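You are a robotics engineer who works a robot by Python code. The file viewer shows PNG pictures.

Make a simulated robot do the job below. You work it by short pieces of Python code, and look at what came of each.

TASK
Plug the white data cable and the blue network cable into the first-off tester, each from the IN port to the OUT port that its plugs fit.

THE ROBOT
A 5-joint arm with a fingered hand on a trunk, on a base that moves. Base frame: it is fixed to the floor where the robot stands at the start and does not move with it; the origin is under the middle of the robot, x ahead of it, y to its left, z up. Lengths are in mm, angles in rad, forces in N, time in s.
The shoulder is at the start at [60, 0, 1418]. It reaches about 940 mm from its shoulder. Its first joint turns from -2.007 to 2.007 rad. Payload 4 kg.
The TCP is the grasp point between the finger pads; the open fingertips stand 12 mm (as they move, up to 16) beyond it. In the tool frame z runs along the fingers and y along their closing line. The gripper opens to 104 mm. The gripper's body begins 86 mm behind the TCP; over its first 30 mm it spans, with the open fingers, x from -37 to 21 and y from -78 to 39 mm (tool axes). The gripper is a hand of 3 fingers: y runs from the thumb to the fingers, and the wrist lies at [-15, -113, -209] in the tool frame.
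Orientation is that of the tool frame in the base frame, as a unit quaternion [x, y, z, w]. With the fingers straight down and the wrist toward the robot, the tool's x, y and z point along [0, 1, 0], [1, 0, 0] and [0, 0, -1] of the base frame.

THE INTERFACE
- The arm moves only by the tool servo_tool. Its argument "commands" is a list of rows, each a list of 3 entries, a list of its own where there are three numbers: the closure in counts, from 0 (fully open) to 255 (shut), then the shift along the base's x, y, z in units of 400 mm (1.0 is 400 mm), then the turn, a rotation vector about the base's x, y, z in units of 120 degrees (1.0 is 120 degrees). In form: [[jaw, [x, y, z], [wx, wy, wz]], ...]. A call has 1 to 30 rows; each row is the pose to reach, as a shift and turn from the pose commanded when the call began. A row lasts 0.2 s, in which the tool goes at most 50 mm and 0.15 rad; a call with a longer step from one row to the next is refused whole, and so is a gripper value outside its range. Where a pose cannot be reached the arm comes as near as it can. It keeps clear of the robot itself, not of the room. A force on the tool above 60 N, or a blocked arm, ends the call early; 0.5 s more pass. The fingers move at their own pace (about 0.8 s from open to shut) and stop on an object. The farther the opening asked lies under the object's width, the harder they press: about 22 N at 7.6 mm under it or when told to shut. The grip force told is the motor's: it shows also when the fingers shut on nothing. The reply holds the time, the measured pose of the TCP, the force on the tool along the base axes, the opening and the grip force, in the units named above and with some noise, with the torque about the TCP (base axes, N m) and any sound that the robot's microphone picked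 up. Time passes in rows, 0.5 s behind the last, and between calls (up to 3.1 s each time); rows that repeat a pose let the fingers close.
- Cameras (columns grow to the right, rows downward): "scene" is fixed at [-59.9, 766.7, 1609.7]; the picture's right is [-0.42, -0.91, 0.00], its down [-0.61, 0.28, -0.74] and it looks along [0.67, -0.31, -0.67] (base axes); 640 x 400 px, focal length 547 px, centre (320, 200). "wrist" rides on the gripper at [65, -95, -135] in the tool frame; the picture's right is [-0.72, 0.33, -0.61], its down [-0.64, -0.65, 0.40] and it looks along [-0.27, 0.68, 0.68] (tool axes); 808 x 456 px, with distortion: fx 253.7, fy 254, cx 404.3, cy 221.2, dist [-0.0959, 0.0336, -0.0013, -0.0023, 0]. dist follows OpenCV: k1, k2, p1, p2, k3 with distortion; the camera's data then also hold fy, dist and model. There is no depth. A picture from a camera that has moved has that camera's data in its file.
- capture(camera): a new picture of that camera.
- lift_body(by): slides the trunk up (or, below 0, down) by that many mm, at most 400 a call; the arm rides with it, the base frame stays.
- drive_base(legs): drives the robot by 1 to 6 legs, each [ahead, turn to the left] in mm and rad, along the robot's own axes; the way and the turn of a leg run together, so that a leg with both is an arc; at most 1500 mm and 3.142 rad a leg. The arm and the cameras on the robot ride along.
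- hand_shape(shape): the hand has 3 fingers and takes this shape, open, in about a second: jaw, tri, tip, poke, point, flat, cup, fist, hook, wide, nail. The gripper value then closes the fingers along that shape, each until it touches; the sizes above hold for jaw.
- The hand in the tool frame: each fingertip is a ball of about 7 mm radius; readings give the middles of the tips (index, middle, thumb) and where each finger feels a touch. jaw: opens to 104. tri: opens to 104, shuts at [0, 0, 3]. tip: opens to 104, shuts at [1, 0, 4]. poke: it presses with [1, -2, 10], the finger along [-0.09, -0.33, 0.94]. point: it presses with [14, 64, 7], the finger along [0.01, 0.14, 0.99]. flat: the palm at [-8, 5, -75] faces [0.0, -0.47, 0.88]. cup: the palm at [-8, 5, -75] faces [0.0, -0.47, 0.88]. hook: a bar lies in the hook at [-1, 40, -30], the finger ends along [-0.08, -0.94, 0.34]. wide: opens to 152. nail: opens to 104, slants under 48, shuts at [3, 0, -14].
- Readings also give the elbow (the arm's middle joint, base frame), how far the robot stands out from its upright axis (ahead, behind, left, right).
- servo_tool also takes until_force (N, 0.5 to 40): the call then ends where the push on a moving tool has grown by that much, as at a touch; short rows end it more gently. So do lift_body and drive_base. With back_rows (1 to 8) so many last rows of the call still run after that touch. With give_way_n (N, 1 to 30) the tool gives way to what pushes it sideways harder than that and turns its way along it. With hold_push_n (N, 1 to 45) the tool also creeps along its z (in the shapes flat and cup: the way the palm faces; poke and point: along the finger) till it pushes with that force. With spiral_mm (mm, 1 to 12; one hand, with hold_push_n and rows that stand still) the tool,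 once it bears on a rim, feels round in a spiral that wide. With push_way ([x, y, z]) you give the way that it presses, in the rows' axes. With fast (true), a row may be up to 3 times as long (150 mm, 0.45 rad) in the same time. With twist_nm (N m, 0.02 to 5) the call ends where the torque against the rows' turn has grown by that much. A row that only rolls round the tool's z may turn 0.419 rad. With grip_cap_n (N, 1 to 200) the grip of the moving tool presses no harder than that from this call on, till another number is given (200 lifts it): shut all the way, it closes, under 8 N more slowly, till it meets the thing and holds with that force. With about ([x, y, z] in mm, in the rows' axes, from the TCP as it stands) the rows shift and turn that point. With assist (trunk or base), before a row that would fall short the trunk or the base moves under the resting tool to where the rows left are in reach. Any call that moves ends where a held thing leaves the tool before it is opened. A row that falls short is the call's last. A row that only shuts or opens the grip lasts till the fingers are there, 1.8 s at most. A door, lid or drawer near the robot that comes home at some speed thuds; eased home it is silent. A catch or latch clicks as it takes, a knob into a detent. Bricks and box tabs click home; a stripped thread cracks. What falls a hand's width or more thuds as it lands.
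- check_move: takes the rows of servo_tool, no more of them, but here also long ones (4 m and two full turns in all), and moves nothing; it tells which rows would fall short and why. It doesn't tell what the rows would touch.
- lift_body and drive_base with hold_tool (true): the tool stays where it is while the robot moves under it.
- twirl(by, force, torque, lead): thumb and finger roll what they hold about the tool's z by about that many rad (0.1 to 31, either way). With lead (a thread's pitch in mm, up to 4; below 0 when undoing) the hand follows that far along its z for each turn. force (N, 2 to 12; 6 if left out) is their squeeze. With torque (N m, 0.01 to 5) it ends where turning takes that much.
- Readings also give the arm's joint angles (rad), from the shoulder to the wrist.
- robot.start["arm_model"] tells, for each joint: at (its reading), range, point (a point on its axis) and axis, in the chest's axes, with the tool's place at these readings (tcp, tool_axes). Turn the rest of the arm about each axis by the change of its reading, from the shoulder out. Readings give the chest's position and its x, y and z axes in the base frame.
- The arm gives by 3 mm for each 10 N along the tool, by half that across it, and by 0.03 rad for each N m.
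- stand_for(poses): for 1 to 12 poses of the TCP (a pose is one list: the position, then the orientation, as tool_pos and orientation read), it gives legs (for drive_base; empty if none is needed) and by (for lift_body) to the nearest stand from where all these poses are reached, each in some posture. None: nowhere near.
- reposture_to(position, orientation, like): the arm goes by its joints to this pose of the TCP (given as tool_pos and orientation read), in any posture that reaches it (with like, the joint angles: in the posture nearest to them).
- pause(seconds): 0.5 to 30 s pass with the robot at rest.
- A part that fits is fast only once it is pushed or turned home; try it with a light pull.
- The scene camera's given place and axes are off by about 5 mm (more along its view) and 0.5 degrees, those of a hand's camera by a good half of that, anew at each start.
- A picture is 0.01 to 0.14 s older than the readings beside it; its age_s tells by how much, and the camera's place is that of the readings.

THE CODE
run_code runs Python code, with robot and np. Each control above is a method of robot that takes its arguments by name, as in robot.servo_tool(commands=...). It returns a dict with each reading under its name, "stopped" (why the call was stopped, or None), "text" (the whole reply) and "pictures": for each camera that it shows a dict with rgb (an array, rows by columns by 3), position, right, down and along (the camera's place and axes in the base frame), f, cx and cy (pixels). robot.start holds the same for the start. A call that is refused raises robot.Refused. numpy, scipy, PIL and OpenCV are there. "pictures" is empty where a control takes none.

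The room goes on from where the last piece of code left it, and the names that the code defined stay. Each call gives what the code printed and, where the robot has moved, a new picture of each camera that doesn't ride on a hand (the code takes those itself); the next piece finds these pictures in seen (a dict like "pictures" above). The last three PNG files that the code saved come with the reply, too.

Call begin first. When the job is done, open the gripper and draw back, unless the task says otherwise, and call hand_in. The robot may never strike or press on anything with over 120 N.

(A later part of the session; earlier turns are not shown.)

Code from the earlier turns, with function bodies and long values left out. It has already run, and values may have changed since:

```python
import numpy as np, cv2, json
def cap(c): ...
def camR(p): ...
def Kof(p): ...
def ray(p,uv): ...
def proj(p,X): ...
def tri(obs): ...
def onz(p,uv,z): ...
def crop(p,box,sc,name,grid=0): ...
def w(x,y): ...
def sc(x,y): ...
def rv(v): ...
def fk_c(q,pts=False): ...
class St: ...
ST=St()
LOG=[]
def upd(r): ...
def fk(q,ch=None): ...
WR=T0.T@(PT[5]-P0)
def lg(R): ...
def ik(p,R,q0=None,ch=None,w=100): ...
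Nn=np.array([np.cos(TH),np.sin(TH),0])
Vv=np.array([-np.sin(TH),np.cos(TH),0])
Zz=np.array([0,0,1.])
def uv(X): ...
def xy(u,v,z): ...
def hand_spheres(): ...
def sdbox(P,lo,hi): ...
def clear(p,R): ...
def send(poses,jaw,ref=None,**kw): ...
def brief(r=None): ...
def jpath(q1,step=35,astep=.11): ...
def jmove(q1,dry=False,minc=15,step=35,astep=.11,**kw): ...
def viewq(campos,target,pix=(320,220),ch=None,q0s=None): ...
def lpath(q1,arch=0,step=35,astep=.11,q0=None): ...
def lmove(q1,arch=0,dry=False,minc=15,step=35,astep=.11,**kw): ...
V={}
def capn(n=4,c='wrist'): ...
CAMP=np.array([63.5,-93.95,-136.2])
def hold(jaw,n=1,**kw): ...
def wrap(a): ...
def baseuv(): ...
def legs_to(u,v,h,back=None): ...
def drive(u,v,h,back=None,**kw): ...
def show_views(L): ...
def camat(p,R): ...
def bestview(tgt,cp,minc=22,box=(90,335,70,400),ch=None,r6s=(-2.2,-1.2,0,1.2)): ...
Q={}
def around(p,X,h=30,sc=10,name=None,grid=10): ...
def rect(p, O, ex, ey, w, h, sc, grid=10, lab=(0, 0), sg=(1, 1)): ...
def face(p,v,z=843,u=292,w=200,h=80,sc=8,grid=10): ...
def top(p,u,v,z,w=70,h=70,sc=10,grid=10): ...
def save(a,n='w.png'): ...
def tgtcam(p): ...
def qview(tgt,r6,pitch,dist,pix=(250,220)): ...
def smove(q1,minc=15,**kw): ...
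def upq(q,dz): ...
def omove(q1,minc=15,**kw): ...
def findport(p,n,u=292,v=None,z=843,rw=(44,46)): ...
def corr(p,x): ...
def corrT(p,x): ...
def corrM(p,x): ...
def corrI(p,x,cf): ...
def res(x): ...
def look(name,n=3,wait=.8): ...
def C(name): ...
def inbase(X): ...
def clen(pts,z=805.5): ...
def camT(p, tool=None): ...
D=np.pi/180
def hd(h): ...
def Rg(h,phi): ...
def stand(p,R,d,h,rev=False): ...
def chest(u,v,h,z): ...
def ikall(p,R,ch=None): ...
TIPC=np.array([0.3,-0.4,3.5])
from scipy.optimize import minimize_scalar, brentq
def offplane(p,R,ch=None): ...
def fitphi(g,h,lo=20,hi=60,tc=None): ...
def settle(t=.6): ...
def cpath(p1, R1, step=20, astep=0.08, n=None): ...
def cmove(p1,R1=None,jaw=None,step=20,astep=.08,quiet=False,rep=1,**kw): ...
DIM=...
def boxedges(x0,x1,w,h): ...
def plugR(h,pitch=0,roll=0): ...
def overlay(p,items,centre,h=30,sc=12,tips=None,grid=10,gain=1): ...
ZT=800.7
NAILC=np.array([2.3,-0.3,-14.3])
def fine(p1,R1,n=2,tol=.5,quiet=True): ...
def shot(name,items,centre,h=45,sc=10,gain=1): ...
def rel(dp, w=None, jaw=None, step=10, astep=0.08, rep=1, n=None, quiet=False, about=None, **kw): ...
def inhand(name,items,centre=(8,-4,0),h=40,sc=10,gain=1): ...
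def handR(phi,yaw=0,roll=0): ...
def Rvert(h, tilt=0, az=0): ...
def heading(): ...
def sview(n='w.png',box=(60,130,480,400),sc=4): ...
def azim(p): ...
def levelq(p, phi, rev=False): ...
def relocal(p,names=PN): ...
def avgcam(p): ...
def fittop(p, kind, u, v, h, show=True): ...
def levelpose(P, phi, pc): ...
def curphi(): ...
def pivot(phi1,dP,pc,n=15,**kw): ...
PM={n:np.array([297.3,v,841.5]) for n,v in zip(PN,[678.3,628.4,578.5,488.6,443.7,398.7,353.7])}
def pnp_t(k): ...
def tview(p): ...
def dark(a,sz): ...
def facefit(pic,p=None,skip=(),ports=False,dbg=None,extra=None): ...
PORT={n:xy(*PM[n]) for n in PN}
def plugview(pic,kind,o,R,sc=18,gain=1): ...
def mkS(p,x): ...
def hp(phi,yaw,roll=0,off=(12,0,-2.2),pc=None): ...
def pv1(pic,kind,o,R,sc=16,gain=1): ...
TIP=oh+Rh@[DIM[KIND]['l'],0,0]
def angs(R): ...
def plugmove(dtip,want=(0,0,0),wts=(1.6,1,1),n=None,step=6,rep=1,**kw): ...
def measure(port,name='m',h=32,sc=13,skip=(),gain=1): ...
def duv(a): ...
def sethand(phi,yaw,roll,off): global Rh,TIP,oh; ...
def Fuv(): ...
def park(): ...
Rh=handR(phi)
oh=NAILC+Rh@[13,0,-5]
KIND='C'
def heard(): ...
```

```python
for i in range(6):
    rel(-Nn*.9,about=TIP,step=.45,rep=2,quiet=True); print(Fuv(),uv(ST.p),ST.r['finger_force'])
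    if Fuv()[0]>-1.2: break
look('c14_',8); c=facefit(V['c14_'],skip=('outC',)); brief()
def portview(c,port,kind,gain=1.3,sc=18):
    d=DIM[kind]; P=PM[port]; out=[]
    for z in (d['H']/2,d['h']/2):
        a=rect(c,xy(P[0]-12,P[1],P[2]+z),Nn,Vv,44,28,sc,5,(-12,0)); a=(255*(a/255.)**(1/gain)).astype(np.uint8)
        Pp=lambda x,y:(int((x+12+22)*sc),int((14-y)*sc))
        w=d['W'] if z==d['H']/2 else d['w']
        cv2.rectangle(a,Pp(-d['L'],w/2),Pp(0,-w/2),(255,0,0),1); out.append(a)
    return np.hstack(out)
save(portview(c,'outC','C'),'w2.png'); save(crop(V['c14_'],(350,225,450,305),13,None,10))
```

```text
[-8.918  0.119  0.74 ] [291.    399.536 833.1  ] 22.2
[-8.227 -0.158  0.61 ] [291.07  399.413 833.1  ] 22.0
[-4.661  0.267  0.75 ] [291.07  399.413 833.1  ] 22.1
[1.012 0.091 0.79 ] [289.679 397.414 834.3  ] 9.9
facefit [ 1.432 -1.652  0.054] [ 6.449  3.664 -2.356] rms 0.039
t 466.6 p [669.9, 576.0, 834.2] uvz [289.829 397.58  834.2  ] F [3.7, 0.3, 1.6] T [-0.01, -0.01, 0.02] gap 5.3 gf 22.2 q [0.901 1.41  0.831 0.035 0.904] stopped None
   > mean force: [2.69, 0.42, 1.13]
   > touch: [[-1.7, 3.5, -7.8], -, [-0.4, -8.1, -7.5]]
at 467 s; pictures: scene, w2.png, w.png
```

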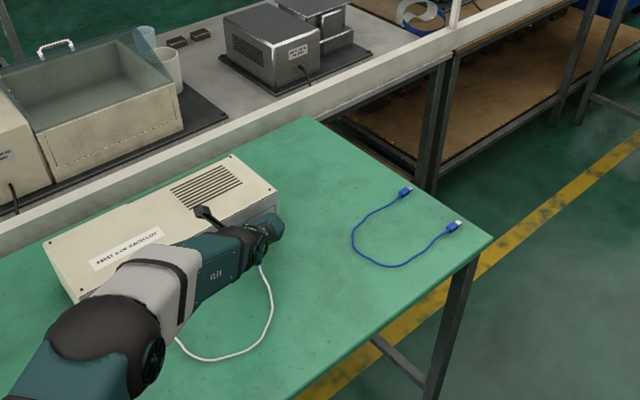

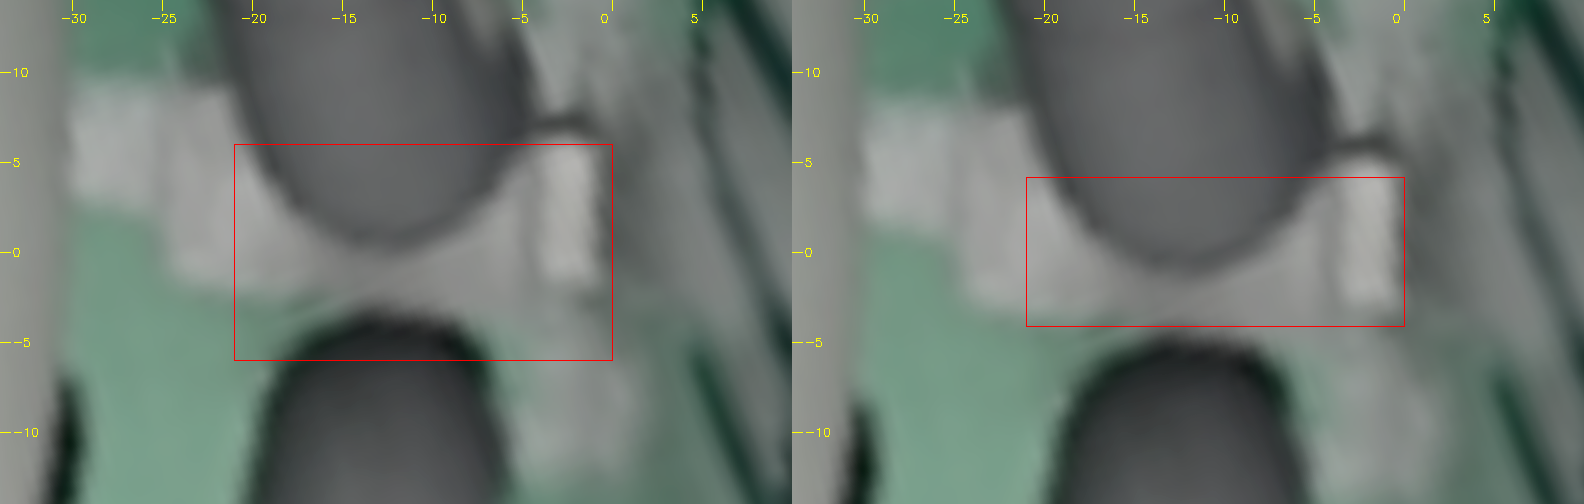

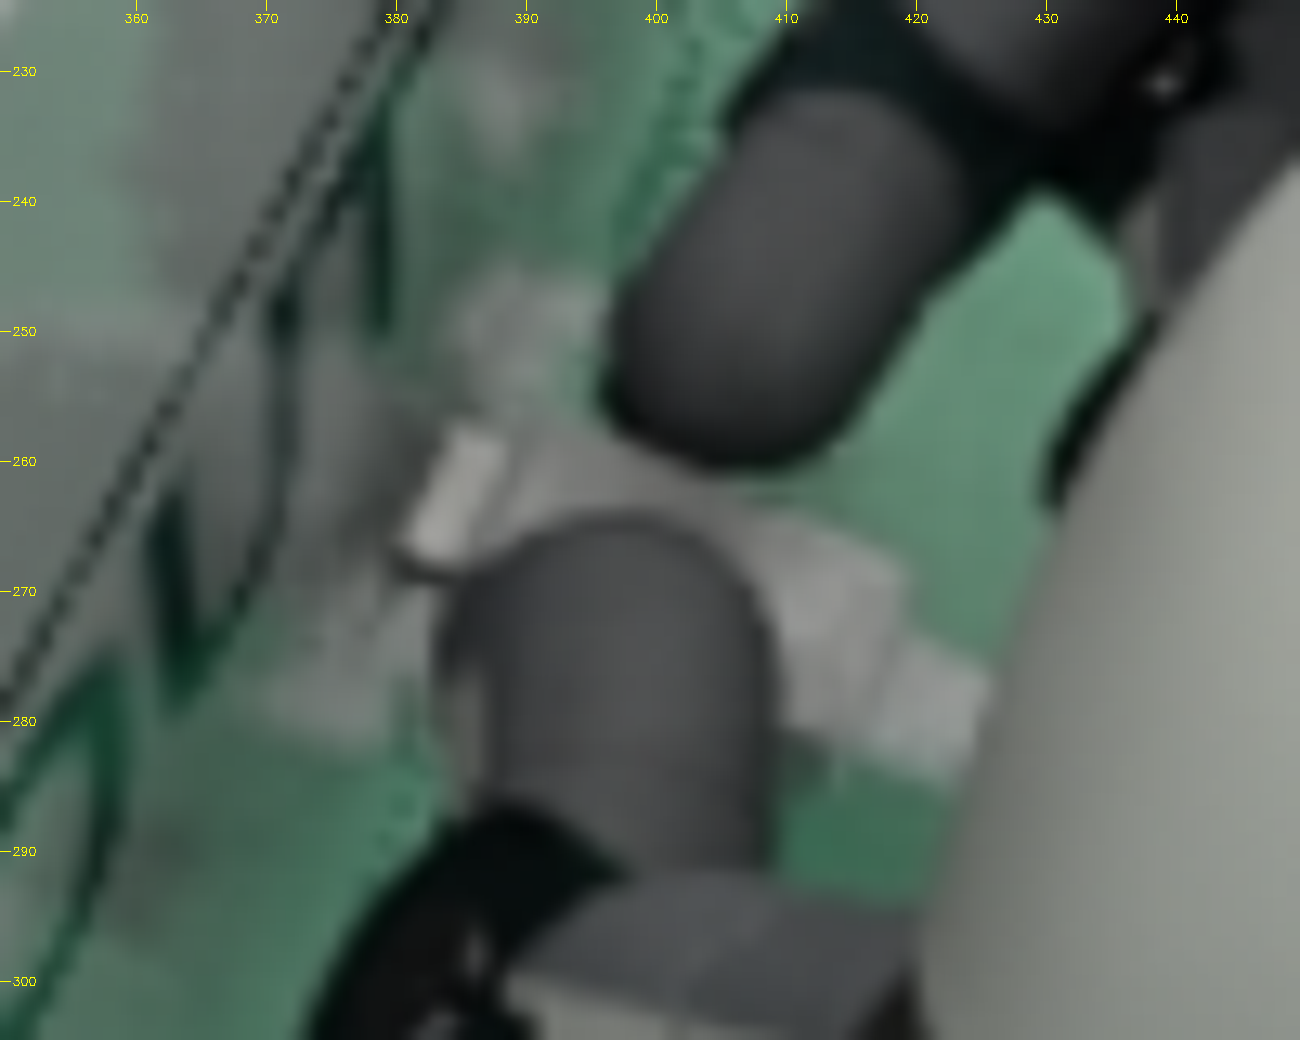

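```python
rel(Nn*1.2,about=TIP,step=.6,quiet=True,rep=2); print(Fuv())
for i in range(3):
    rel(Zz*.9-Vv*.2,about=TIP,step=.45,rep=2,quiet=True); print(Fuv(),uv(ST.p),ST.r['finger_force'],ST.r['finger_gap'],ST.r.get('touch'))
    if Fuv()[2]<-3: break
look('c15_',8); c=facefit(V['c15_'],skip=('outC',)); brief()
save(portview(c,'outC','C'),'w2.png')
```

```text
[-2.111 -0.344  0.69 ]
[-2.903 -2.469 -0.05 ] [290.01  397.113 834.2  ] 22.0 5.0 [[0.2, 3.6, -8.4], None, [-0.9, -8.4, -7.0]]
[-2.453 -2.345 -0.6  ] [289.883 397.772 834.3  ] 21.5 5.0 [[0.6, 4.4, -7.7], None, [-1.5, -8.5, -7.1]]
[-0.955 -1.186 -0.32 ] [291.12  397.737 836.3  ] 10.1 4.9 [[0.4, 4.2, -7.8], None, [-0.7, -7.5, -7.0]]
facefit [ 1.394 -2.125  1.396] [ 5.117  2.718 -2.268] rms 0.038
t 473.0 p [669.0, 576.4, 836.3] uvz [289.071 398.207 836.3  ] F [-2.3, -0.5, 0.6] T [0.01, 0.01, 0.01] gap 4.9 gf 19.9 q [0.901 1.405 0.834 0.037 0.906] stopped None
   > mean force: [-1.52, -1.58, 0.23]
   > touch: [[-1.2, 3.9, -8.3], -, [-1.2, -7.9, -6.5]]
at 473 s; pictures: scene, w2.png
```

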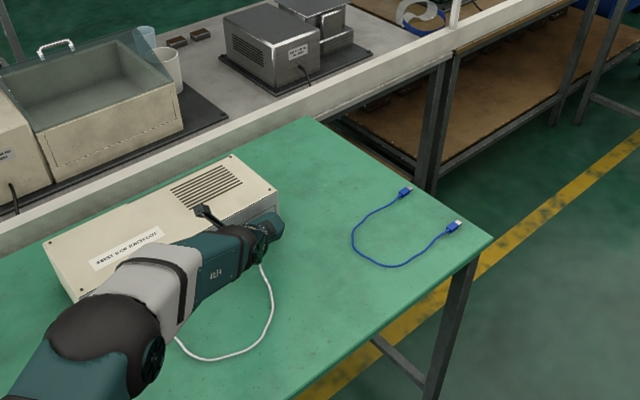

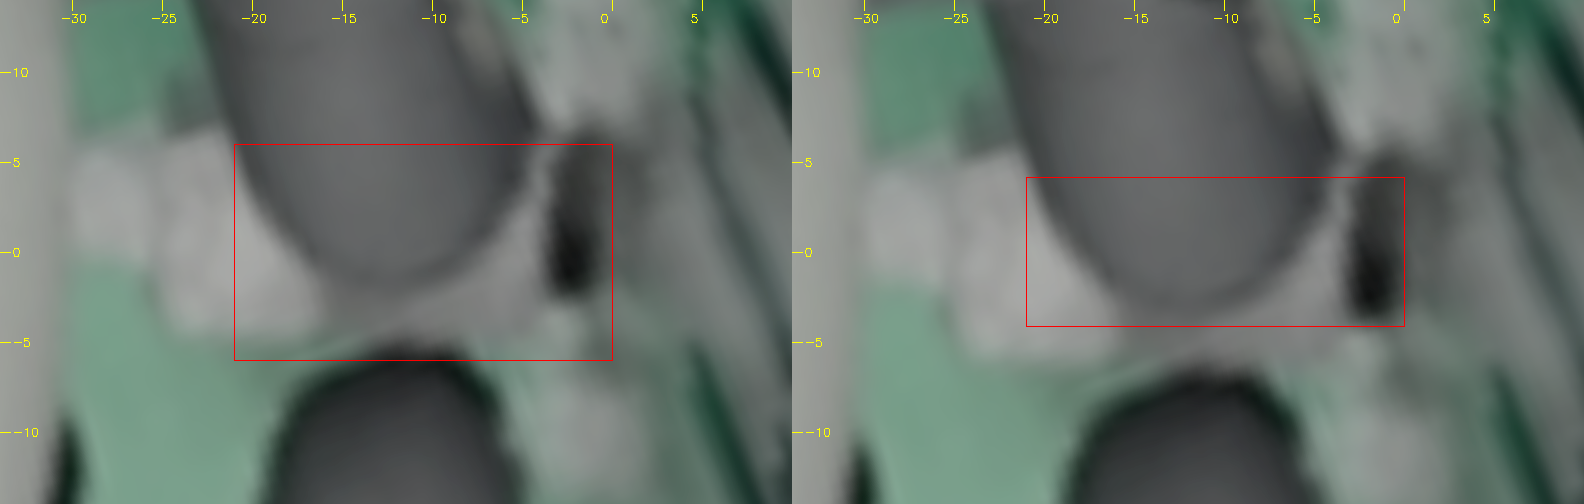

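```python
def pushsteps(n,d=1.5,fmax=15,extra=(0,0,0)):
    for i in range(n):
        F=Fuv(); corr_=np.clip(np.array([0,F[1],F[2]])*.12,-.4,.4)
        r=rel(duv(np.array([d,0,0])+corr_+extra),about=TIP,step=.5,rep=2,quiet=True,until_force=12)
        print(Fuv(),uv(ST.p),r['finger_force'],r['finger_gap'],r.get('touch'),r['torque'],r.get('heard'),r['stopped'])
        if r.get('heard') or Fuv()[0]<-fmax or r['stopped']: break
pushsteps(4)
look('c16_',8); c=facefit(V['c16_'],skip=('outC',)); brief()
save(portview(c,'outC','C'),'w2.png'); heard()
```

```text
[-7.012  0.696  0.79 ] [289.633 398.361 836.7  ] 22.2 5.0 [[-0.7, 4.0, -8.1], None, [-1.7, -8.4, -7.1]] [0.03, -0.06, 0.02] None None
[-11.615   0.614   1.   ] [291.089 398.369 837.3  ] 21.8 5.0 [[-1.5, 3.8, -7.5], None, [-1.5, -8.3, -6.4]] [0.03, -0.04, 0.03] None None
[-8.618 -0.588 -0.11 ] [291.998 397.907 837.4  ] 21.7 5.1 [[-1.5, 3.5, -8.5], None, [-1.9, -8.0, -7.5]] [0.07, -0.02, -0.01] None None
[-11.703  -0.368   0.15 ] [292.637 399.078 838.1  ] 21.9 5.4 [[-1.2, 4.4, -7.8], None, [-2.2, -7.8, -6.9]] [-0.01, -0.06, 0.02] None None
facefit [ 1.342 -2.274 -0.253] [ 1.582  2.743 -3.142] rms 0.021
t 479.4 p [674.6, 579.5, 838.8] uvz [295.299 399.683 838.8  ] F [-6.7, -2.6, 1.3] T [0.02, -0.04, 0.05] gap 4.9 gf 22.3 q [0.895 1.415 0.808 0.052 0.911] stopped None
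   > mean force: [-8.45, -3.26, 0.91]
   > touch: [[0.2, 4.8, -6.6], -, [0.8, -7.4, -6.6]]
[(150, 'clock: 254.4', 'heard: thud'), (214, 'clock: 364.9', 'heard: snap')]
at 479 s; pictures: scene, w2.png
```

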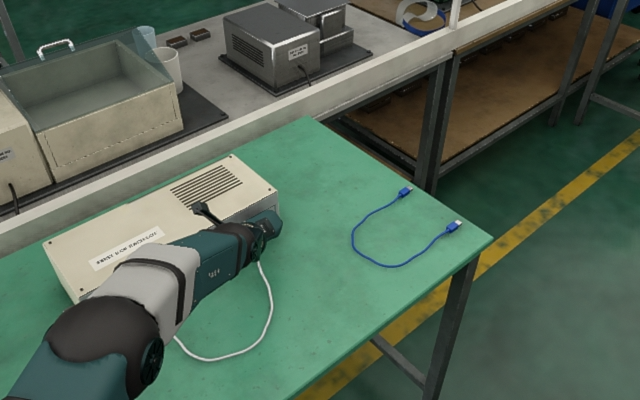

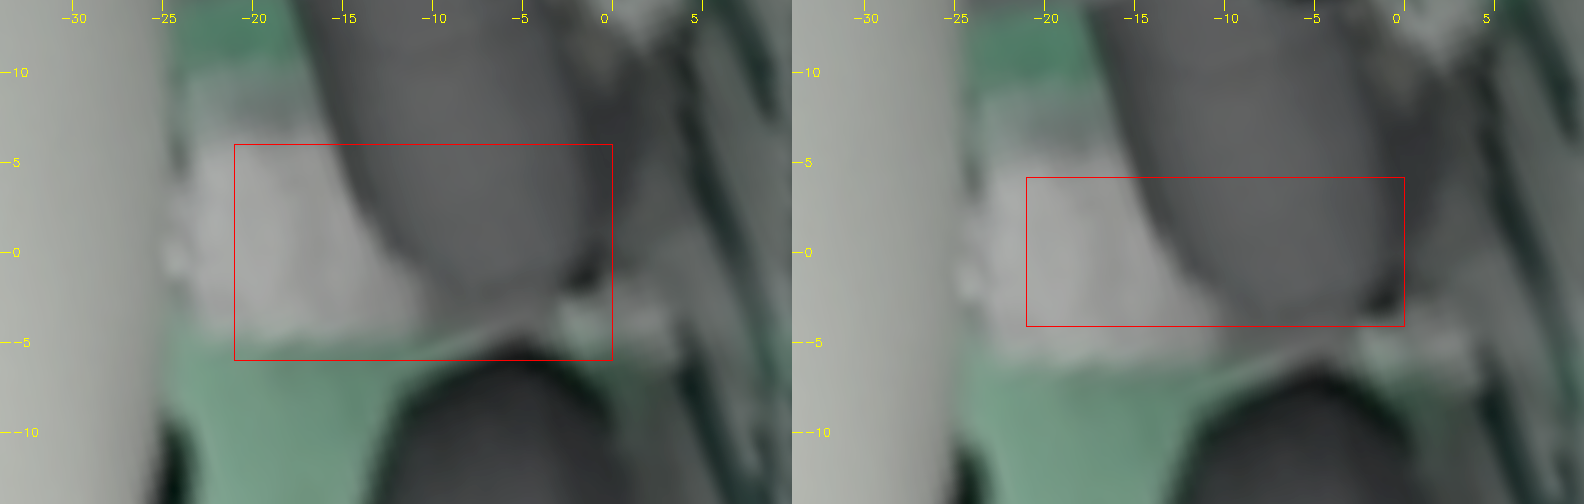

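```python
for i in range(6):
    rel(-Nn*.9,about=TIP,step=.45,rep=2,quiet=True); print(Fuv())
    if Fuv()[0]>-2.5: break
r=send([(ST.p,ST.R)]*4,[235,220,205,203]); brief()
rel(-Nn*6,about=TIP,step=2,quiet=True)
look('c17_',8); c=facefit(V['c17_'],skip=('outC',)); brief(); tp,tR=c['tool']
print([uv(tp+tR@t)-PM['outC'] for t in ST.r['fingertips']])
save(portview(c,'outC','C'),'w2.png'); save(crop(V['c17_'],(350,225,450,305),13,None,10))
```

```text
[-4.735  1.149  1.63 ]
[-4.165  1.519  1.74 ]
[-1.114  0.842  1.84 ]
t 483.9 p [673.8, 577.5, 836.4] uvz [293.989 397.972 836.4  ] F [-0.2, -0.2, -0.3] T [0.02, 0.04, 0.02] gap 21.8 gf 0.1 q [0.895 1.417 0.805 0.052 0.908] stopped None
   > mean force: [-0.09, 0.01, 0.4]
   > joints allow a turn about the tool's z of: [0.0, 0.0]
facefit [ 0.151 -1.038  0.666] [ 0.326  2.228 -3.329] rms 0.036
t 485.9 p [668.4, 576.4, 836.9] uvz [288.493 398.369 836.9  ] F [0.4, 0.7, 0.3] T [0.0, 0.02, 0.0] gap 21.8 gf 0.1 q [0.902 1.4   0.845 0.031 0.904] stopped None
   > mean force: [-0.01, 0.27, -0.09]
[array([-14.94 , -20.243,   8.786]), array([-44.48 ,   1.135,  28.235]), array([-14.225,  15.737,  10.032])]
at 486 s; pictures: scene, w2.png, w.png
```

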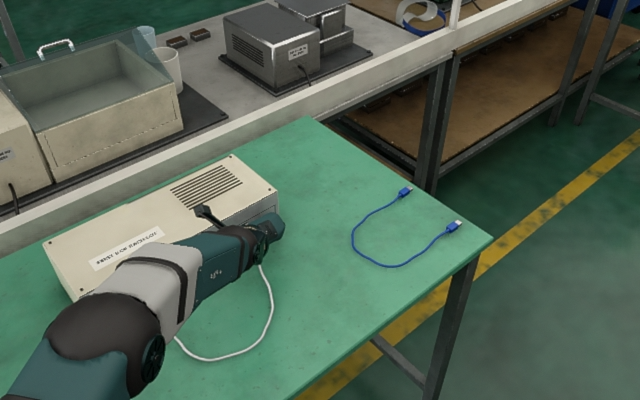

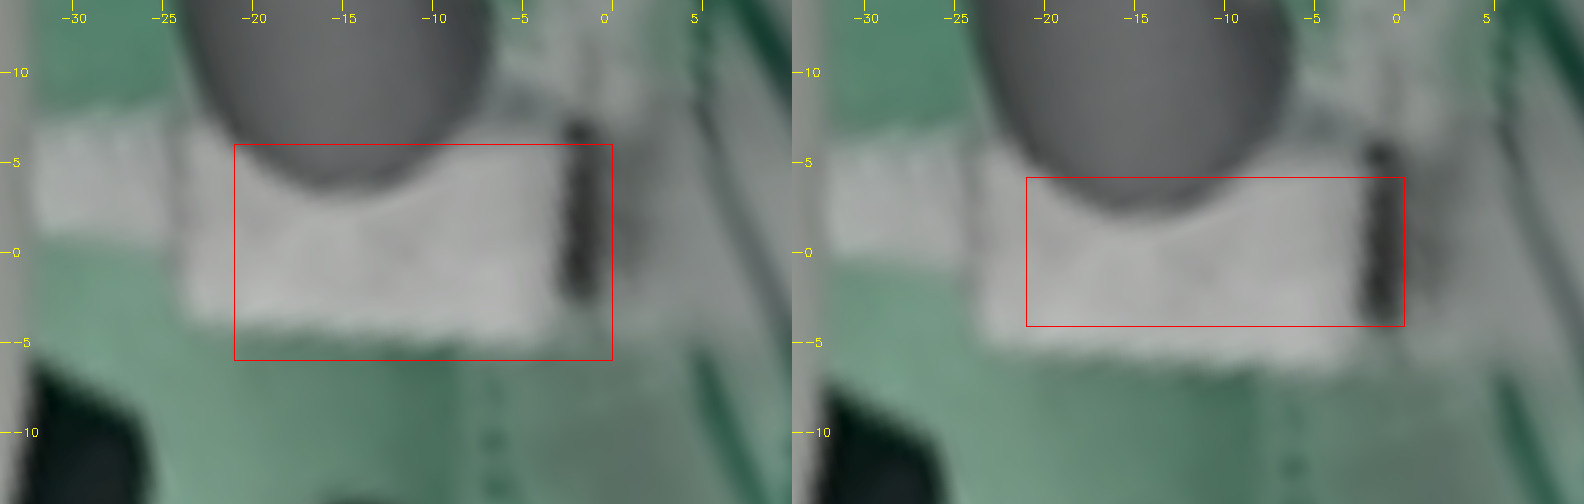

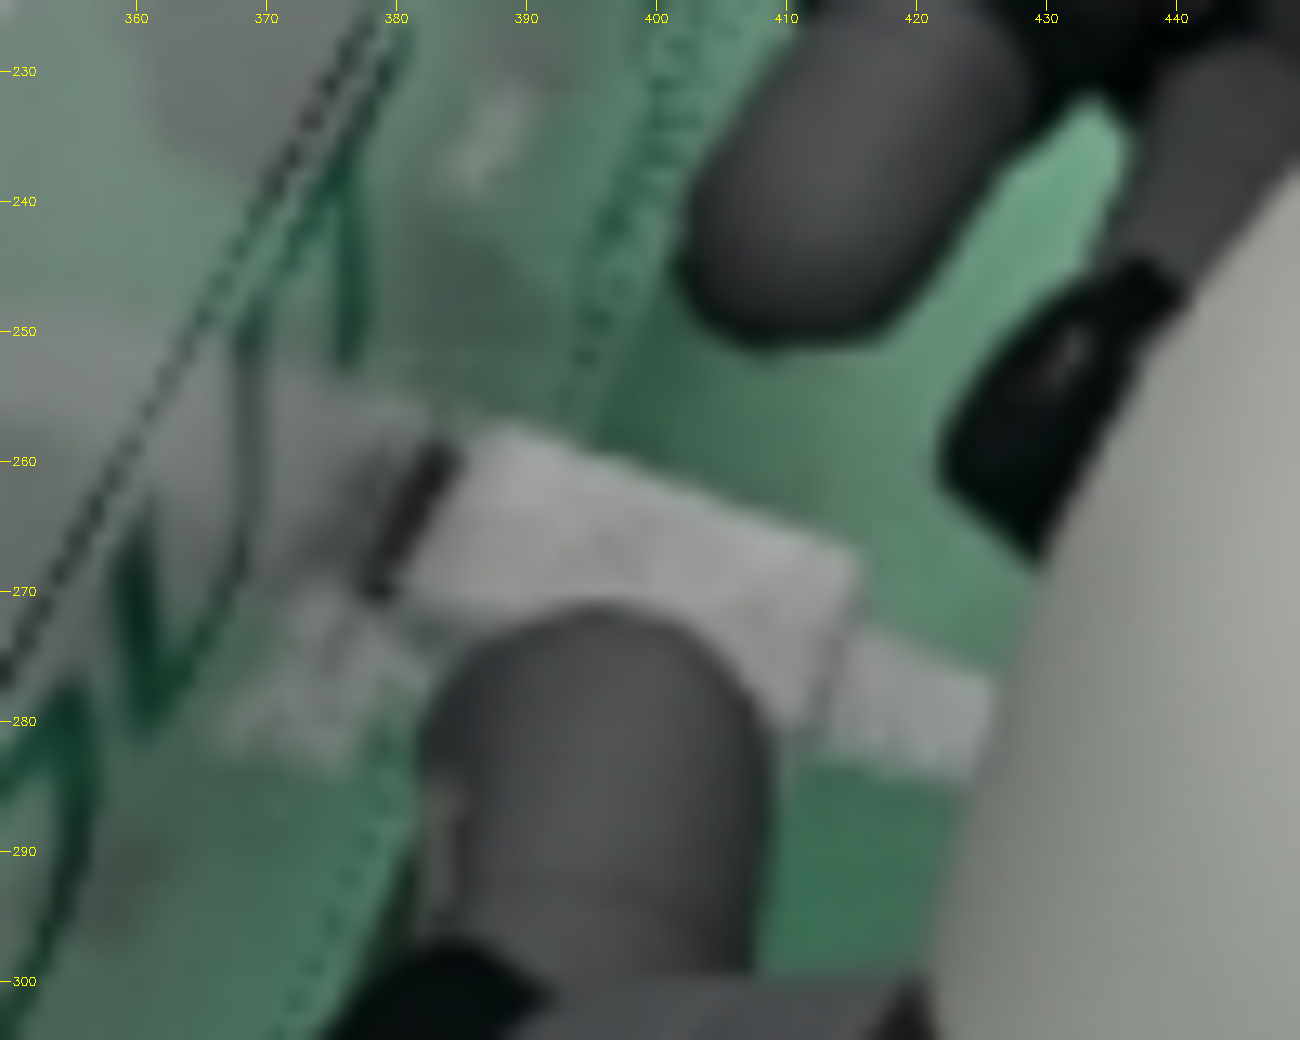

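```python
r=rel(duv([-2,1,-9]),about=NAILC,step=1.5,until_force=2)
r=hold(255,3,grip_cap_n=6); brief(); print(Fuv())
r=hold(255,2,grip_cap_n=200); brief(); print(Fuv())
look('c18_',6); c=facefit(V['c18_'],skip=('outC',)); tp,tR=c['tool']; a=portview(c,'outC','C')
print([uv(tp+tR@t)-PM['outC'] for t in ST.r['fingertips']]); print(Fuv())
save(a,'w2.png')
```

```text
t 487.7 p [665.3, 577.7, 827.4] uvz [285.858 400.457 827.4  ] F [-0.7, 0.0, 0.2] T [0.01, -0.04, 0.0] gap 21.8 gf 0.0 q [0.902 1.414 0.841 0.019 0.904] stopped None
   > joints allow a turn about the tool's z of: [0.0, 0.0]
t 489.6 p [665.3, 577.5, 827.6] uvz [285.804 400.264 827.6  ] F [-1.2, -0.2, 1.0] T [0.06, 0.01, -0.02] gap 8.2 gf 5.8 q [0.902 1.414 0.843 0.017 0.904] stopped None
   > mean force: [-0.3, -0.27, 0.07]
   > touch: [[3.9, 4.4, -11.5], -, [2.0, -7.6, -15.1]]
   > joints allow a turn about the tool's z of: [0.0, 0.0]
[-0.362 -0.179  0.07 ]
t 490.3 p [665.5, 577.2, 827.9] uvz [285.916 399.921 827.9  ] F [0.5, -1.9, 0.0] T [-0.01, 0.04, -0.01] gap 6.9 gf 21.6 q [0.902 1.414 0.841 0.019 0.904] stopped None
   > mean force: [-0.17, -1.44, 0.43]
   > touch: [[2.4, 4.6, -9.6], -, [1.6, -6.8, -12.1]]
   > joints allow a turn about the tool's z of: [0.0, 0.0]
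[-0.552 -1.341  0.43 ]
facefit [ 0.968 -1.736 -0.392] [ 2.222  4.159 -3.519] rms 0.036
[array([-13.952, -12.167,  -1.1  ]), array([-51.382,   0.51 ,  28.357]), array([-18.009,  10.964,   0.991])]
[ 0.413 -1.642  0.89 ]
at 491 s; pictures: scene, w2.png
```

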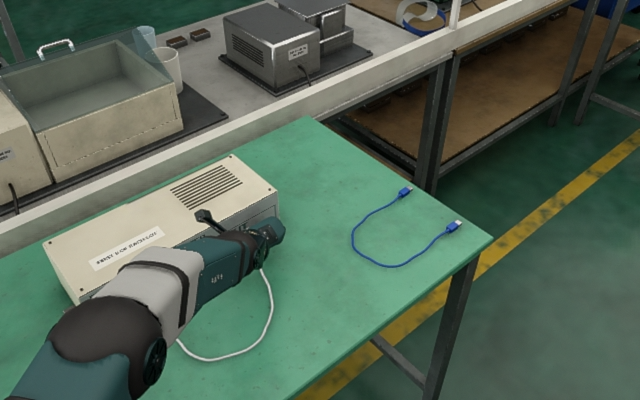

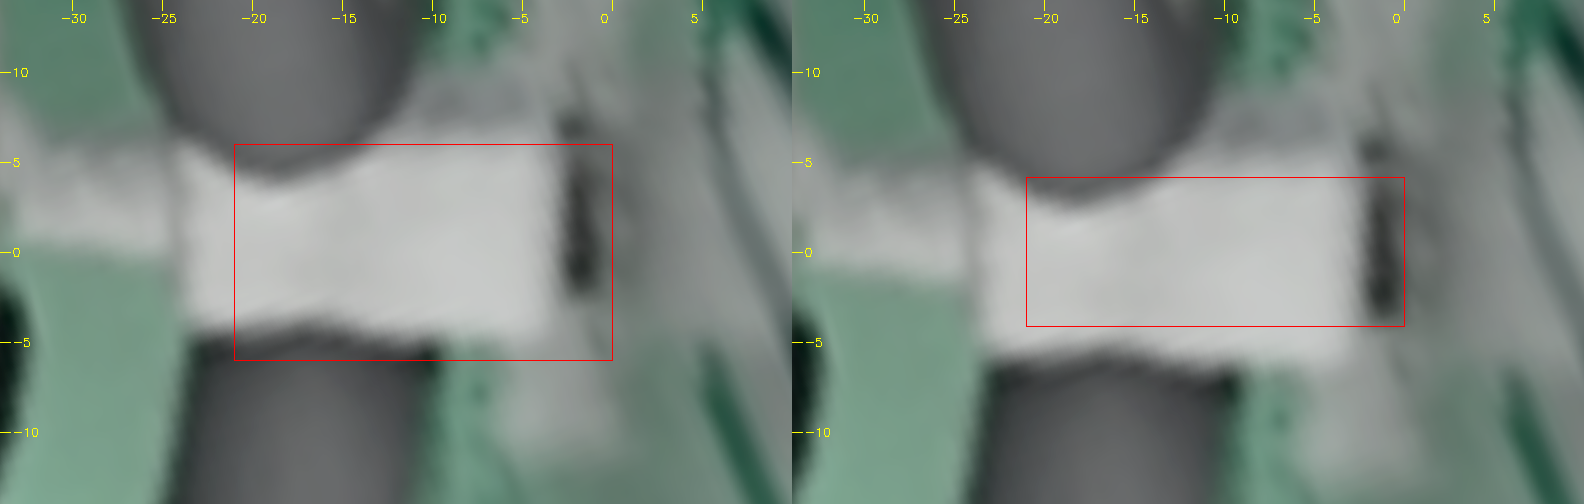

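```python
TIP=tR.T@(PORT['outC']-tp)
rel(duv([0,-.3,.7]),about=TIP,quiet=True)
pushsteps(8,d=1.3,fmax=17)
look('c19_',6); c=facefit(V['c19_'],skip=('outC',)); brief()
save(portview(c,'outC','C'),'w2.png'); heard()
```

```text
[-3.263 -0.416  0.2  ] [286.344 399.594 828.6  ] 21.8 6.3 [[3.1, 5.0, -10.2], None, [1.8, -7.0, -12.2]] [0.01, -0.02, 0.01] None None
[-4.773 -1.062 -0.79 ] [286.344 399.594 828.7  ] 22.0 6.3 [[3.5, 5.3, -10.2], None, [1.8, -8.8, -11.8]] [0.03, -0.05, 0.0] None None
[-5.688 -1.918 -0.37 ] [288.254 399.371 827.6  ] 22.0 6.3 [[2.3, 6.1, -10.0], None, [2.1, -8.4, -12.1]] [-0.02, -0.07, 0.01] None None
[-8.904 -1.277 -0.29 ] [287.445 399.078 829.8  ] 21.6 6.1 [[3.4, 4.9, -10.9], None, [2.1, -8.8, -12.2]] [0.02, -0.1, 0.01] snap None
facefit [ 1.674 -3.42   0.101] [ 6.564  3.404 -3.029] rms 0.041
t 497.4 p [667.5, 576.9, 829.8] uvz [287.761 399.093 829.8  ] F [-8.2, -3.8, -0.6] T [0.02, -0.07, -0.01] gap 6.1 gf 22.2 q [0.901 1.424 0.817 0.035 0.908] stopped None
   > mean force: [-8.43, -3.9, -0.54]
   > touch: [[2.6, 4.6, -9.0], -, [1.9, -7.3, -11.8]]
[(150, 'clock: 254.4', 'heard: thud'), (214, 'clock: 364.9', 'heard: snap'), (309, 'clock: 496.5', 'heard: snap')]
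at 497 s; pictures: scene, w2.png
```

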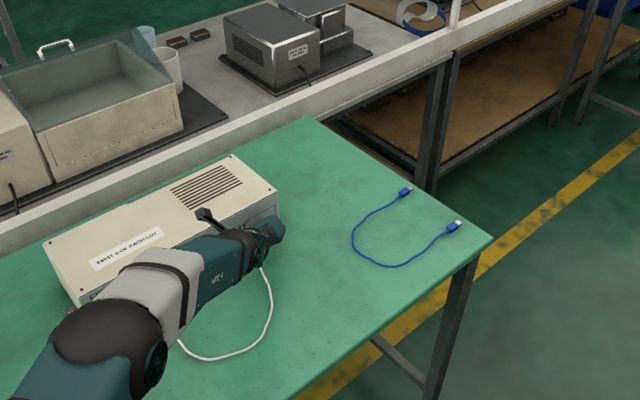

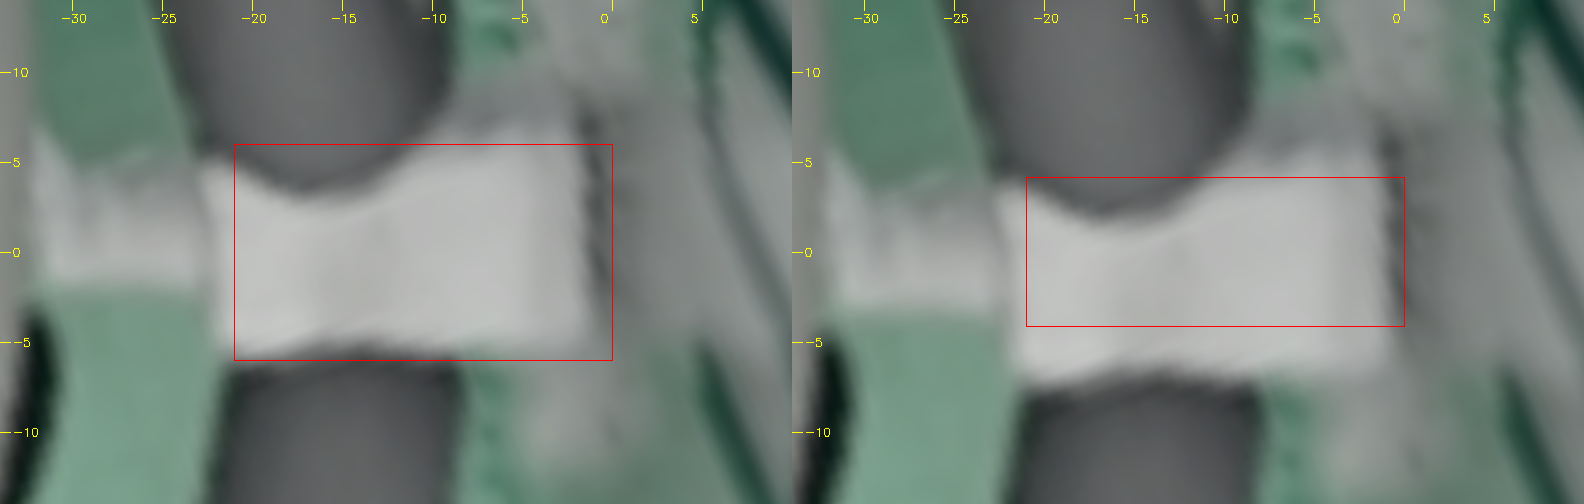

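```python
pushsteps(4,d=1.1,fmax=14.5,extra=np.array([0,.25,0]))
look('c20_',6); c=facefit(V['c20_'],skip=('outC',)); a=portview(c,'outC','C')
for i in range(12):
    rel(-Nn*.9,about=TIP,step=.45,rep=2,quiet=True); print(Fuv())
    if Fuv()[0]>1.0: break
look('c21_',6); c=facefit(V['c21_'],skip=('outC',)); print(Fuv())
save(np.vstack([a,portview(c,'outC','C')]),'w2.png'); heard()
```

```text
[-8.913 -1.16   0.27 ] [289.61  397.537 826.3  ] 22.2 6.1 [[2.7, 4.7, -10.0], None, [1.7, -7.7, -11.8]] [0.03, -0.06, -0.04] None None
[-9.909 -2.158 -0.09 ] [290.034 397.938 826.1  ] 22.4 6.2 [[3.9, 4.8, -10.1], None, [1.9, -8.6, -12.5]] [0.04, -0.07, -0.05] None None
[-12.273  -1.663   0.1  ] [291.104 398.053 827.   ] 21.5 6.4 [[3.9, 5.5, -9.5], None, [1.5, -7.9, -13.9]] [0.04, -0.09, -0.01] None None
[-13.415  -1.55   -0.01 ] [291.201 398.026 826.9  ] 22.3 6.5 [[4.1, 4.4, -10.3], None, [1.8, -8.0, -12.9]] [0.05, -0.17, 0.0] None None
facefit [ 1.224 -3.068  0.762] [ 8.545  5.673 -1.331] rms 0.041
[-13.952  -1.836   0.2  ]
[-10.976  -2.41    0.25 ]
[-6.781 -1.445  0.35 ]
[-6.005 -1.05  -0.12 ]
[-3.167 -1.927 -0.01 ]
[-2.999 -0.365  0.53 ]
[ 0.025 -1.43   0.17 ]
[ 1.773 -1.826 -0.21 ]
facefit [ 0.601 -2.856  0.587] [ 6.32   4.548 -0.686] rms 0.045
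[ 2.04  -2.285 -0.16 ]
[(150, 'clock: 254.4', 'heard: thud'), (214, 'clock: 364.9', 'heard: snap'), (309, 'clock: 496.5', 'heard: snap')]
at 511 s; pictures: scene, w2.png
```

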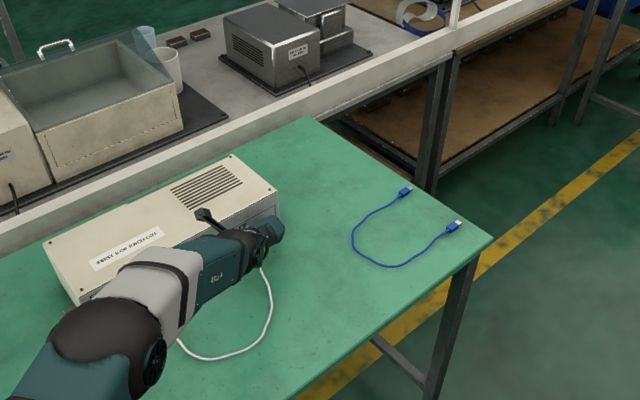

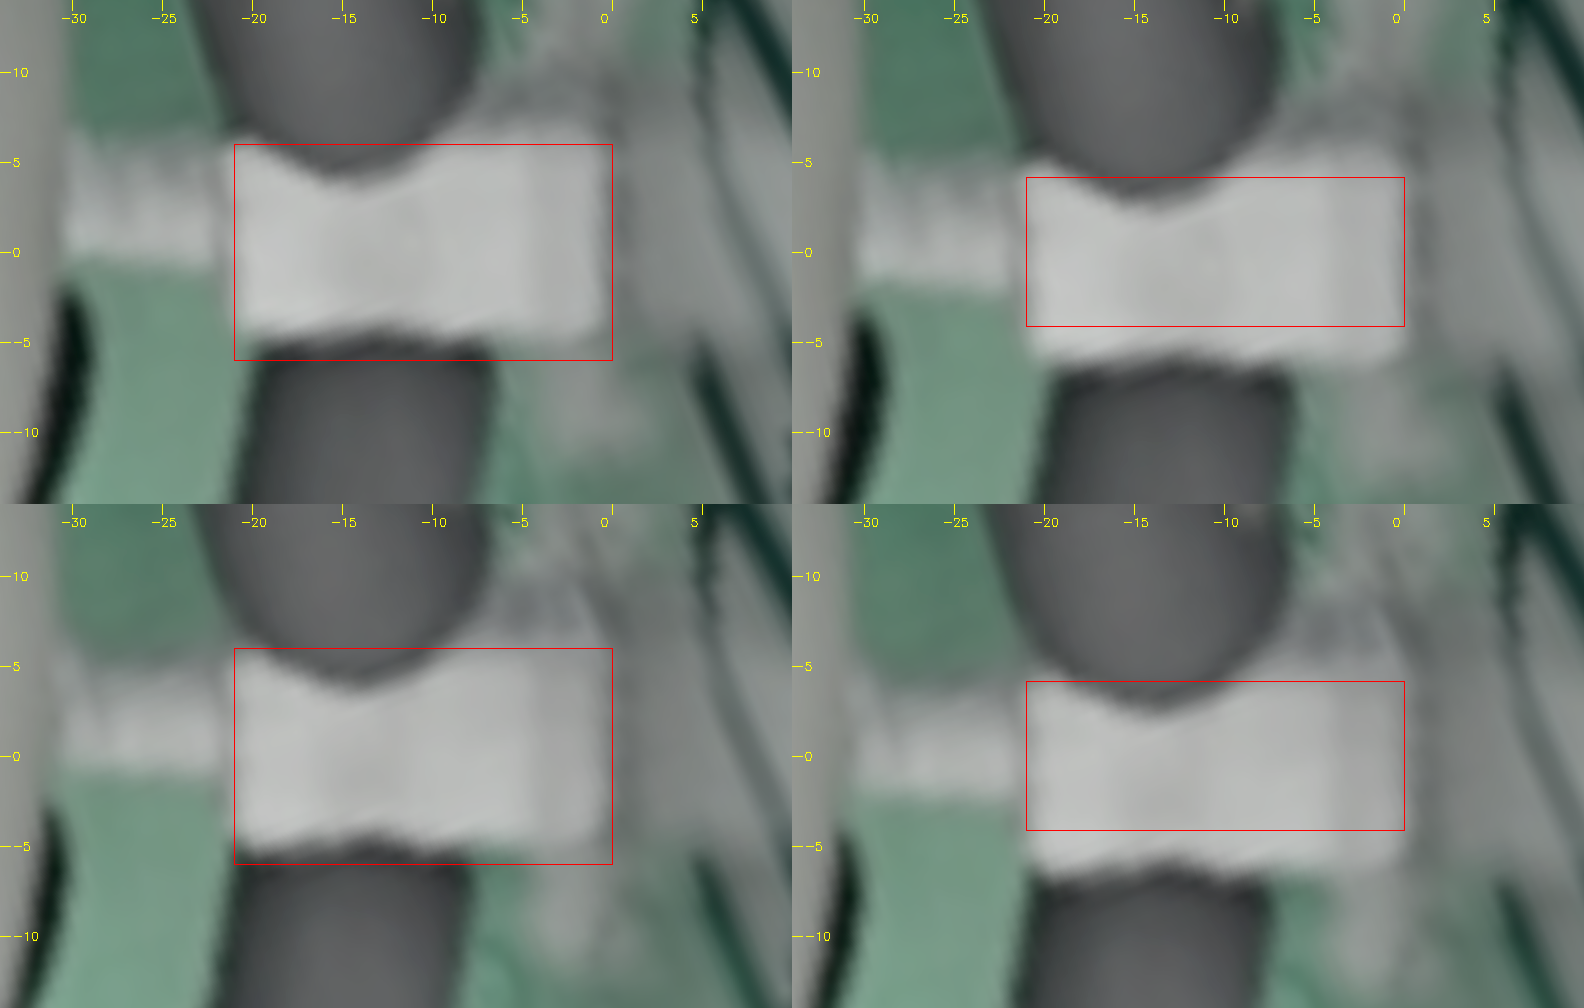

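```python
rel(Nn*.8-Vv*.4,about=TIP,step=.45,rep=2,quiet=True); print(Fuv())
r=send([(ST.p,ST.R)]*4,[235,215,198,198]); brief()
rel(-Nn*6+Zz*16,step=3,quiet=True); rel(-Nn*40+Zz*45,step=10)
look('c_done',6); c=facefit(V['c_done'],skip=('outC',)); save(portview(c,'outC','C'),'w2.png')
park(); sview()
```

```text
[ 2.847 -1.773 -0.57 ]
t 513.6 p [669.1, 576.9, 828.5] uvz [289.302 398.662 828.5  ] F [0.1, -0.9, 0.3] T [0.01, 0.01, 0.0] gap 23.0 gf 0.1 q [0.902 1.419 0.827 0.028 0.904] stopped None
   > mean force: [0.77, -0.29, -0.3]
   > joints allow a turn about the tool's z of: [0.0, 0.0]
t 517.0 p [624.3, 565.3, 890.2] uvz [243.033 399.571 890.2  ] F [-0.4, 0.2, 0.5] T [0.0, -0.02, -0.02] gap 23.0 gf 0.0 q [ 0.946  1.171  1.148 -0.044  0.874] stopped None
   > joints allow a turn about the tool's z of: [0.0, 0.0]
facefit [ 1.367 -1.146  0.38 ] [ 0.924  1.961 -3.65 ] rms 0.022
rows 9 min clear [203.693 124.153] err 0.0
t 522.0 p [408.8, 732.0, 1002.3] uvz [  80.46  618.2  1002.3 ] F [0.6, 0.6, 0.5] T [0.0, 0.03, 0.05] gap 23.0 gf 0.2 q [ 0.948  0.351  2.243 -0.194  0.597] stopped None
   > joints allow a turn about the tool's z of: [0.0, 0.0]
rows 14 min clear [205.239 110.883]
t 525.3 p [471.2, 1193.3, 999.1] uvz [ 264.925 1045.592  999.1  ] F [-0.2, -0.7, 0.8] T [0.02, 0.02, 0.0] gap 23.0 gf 0.1 q [ 0.002  0.351  2.253 -0.208  0.599] stopped None
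   > joints allow a turn about the tool's z of: [0.0, 0.0]
at 525 s; pictures: scene, w2.png, w.png
```

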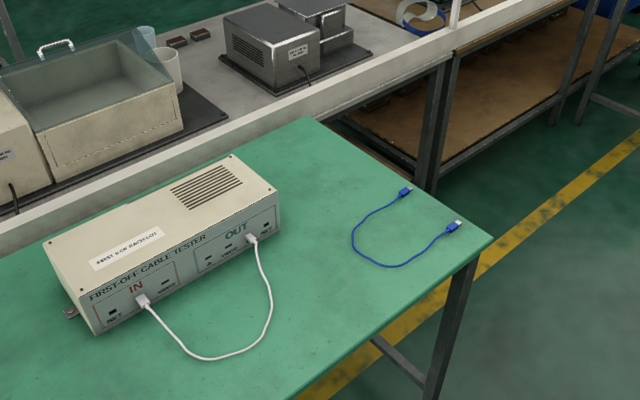

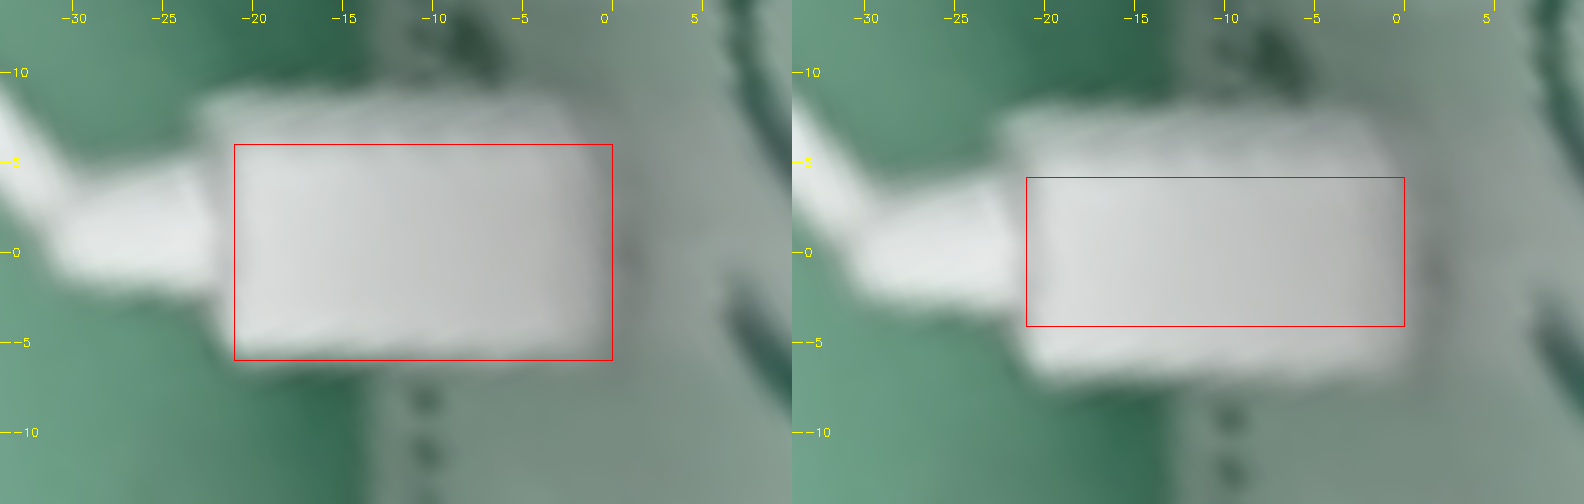

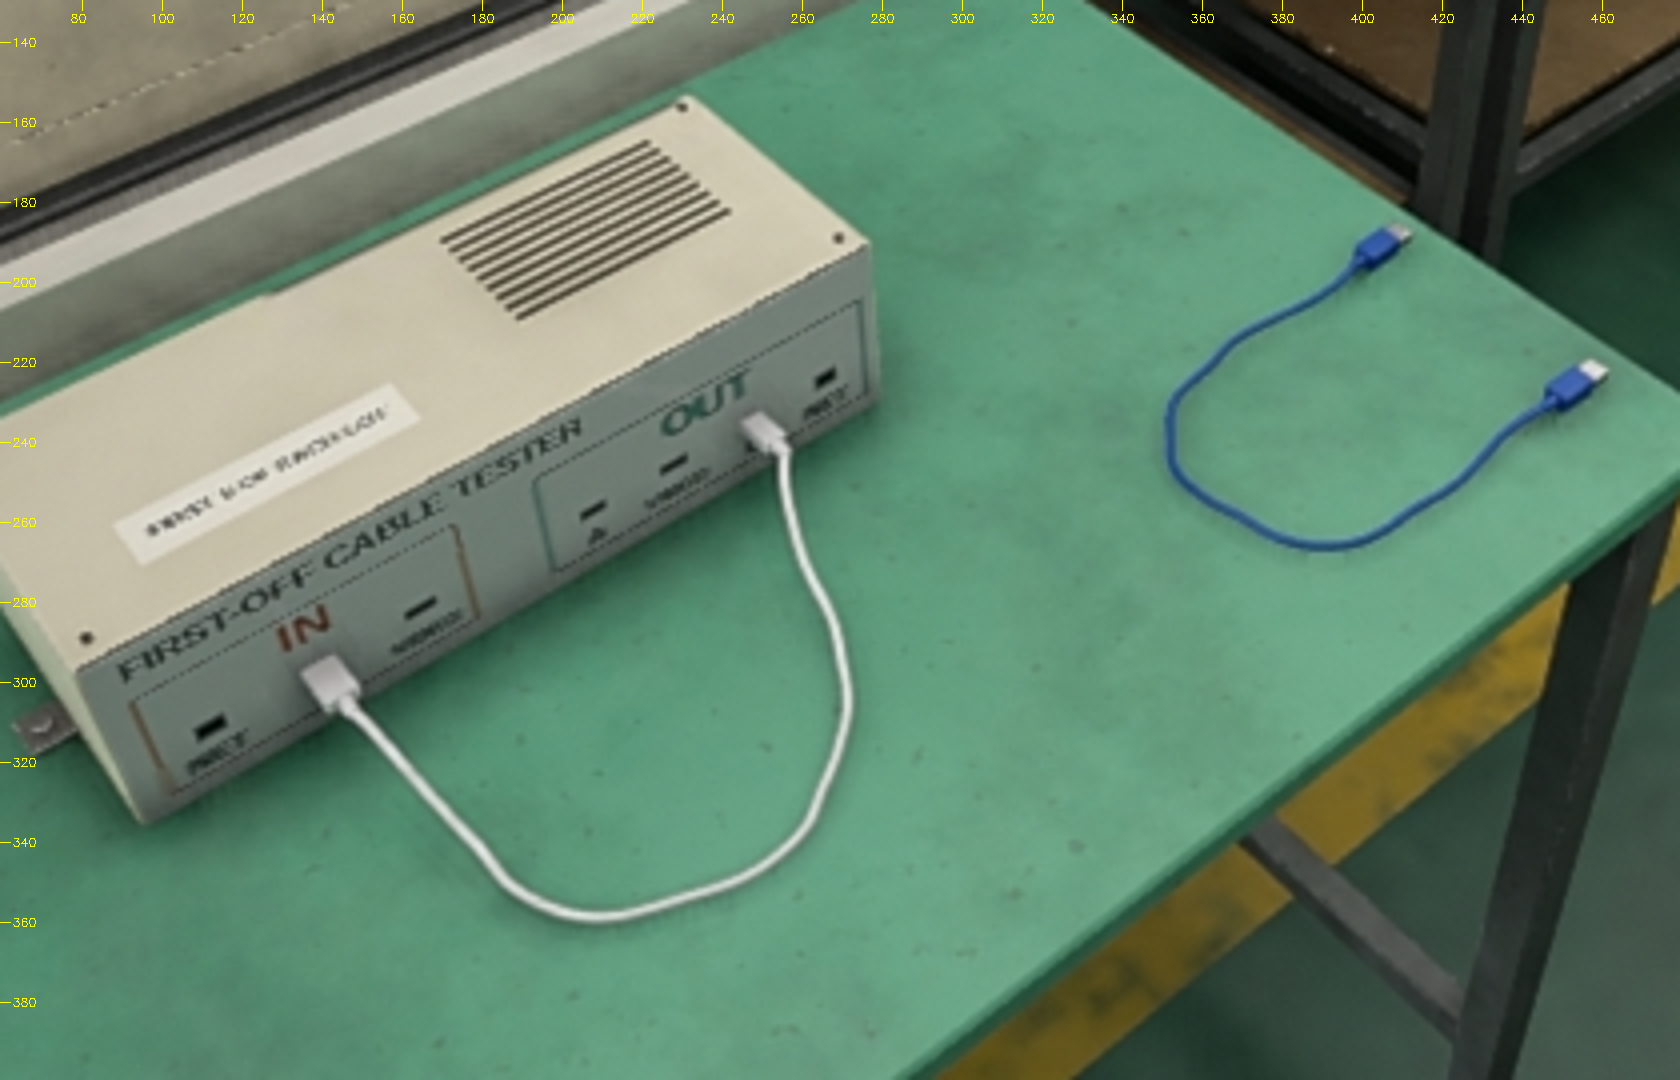

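```python
r=upd(robot.drive_base(legs=[[-165,0]])); print(baseuv())
drive(-310,500,0,back=False)
upd(robot.hand_shape(shape='tip')); hold(175,2)
upd(robot.lift_body(by=60)); print(ST.cp)
def Rm(h,phi):
    p=hd(h); x=-np.cos(phi)*p-np.sin(phi)*Zz; z=np.sin(phi)*p-np.cos(phi)*Zz
    return np.array([x,np.cross(z,x),z]).T
hB=-90*D; oB=xy(207.5,31,ZT+6); gB=oB-12*hd(hB)+Zz*2.5
phi=brentq(lambda f: offplane(gB-Rm(hB,f)@TIPC,Rm(hB,f)),10*D,60*D); RB=Rm(hB,phi); pB=gB-RB@TIPC
print(phi/D,ikall(pB,RB),clear(pB,RB),uv(pB+RB@CAMP),uv(pB+RB@WR))
Q['b1']=bestview(xy(207,42,808),xy(150,120,1000),minc=30,r6s=(-.5,.5,1.5))
```

```text
[-466.072 1016.196    0.002]
legs [[0.0, -1.2791851923267747], [539.2747182488927, 0.0], [0.0, 1.2771851923267752]]
t 536.4 p [602.2, 685.0, 999.5] uvz [254.025 520.796 999.5  ] F [0.4, 0.0, -0.2] T [0.01, 0.03, 0.03] gap 23.0 gf 0.0 q [-0.002  0.351  2.253 -0.209  0.602] stopped None
base [-314.558  492.137   -0.004] [622.0, 286.0, 326.0, 326.0]
[  61.2  503.6 1227.9]
42.73151839344455 (array([ 0.727,  1.235,  1.612, -0.65 , -0.993]), np.float64(0.00034873067799183477), np.float64(2.8527224851762612e-05)) (np.float64(0.3083096463394668), np.float64(188.56939465619885)) [113.95  184.218 868.93 ] [ 94.396 176.021 975.931]
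q [ 0.788  1.088  1.363  0.07  -0.871] cam [ 150.  120. 1000.] px [282.623 220.14 ] clear [ 75.148 230.384] tcp [209.557  -6.469 891.06 ]
at 541 s; pictures: scene
```

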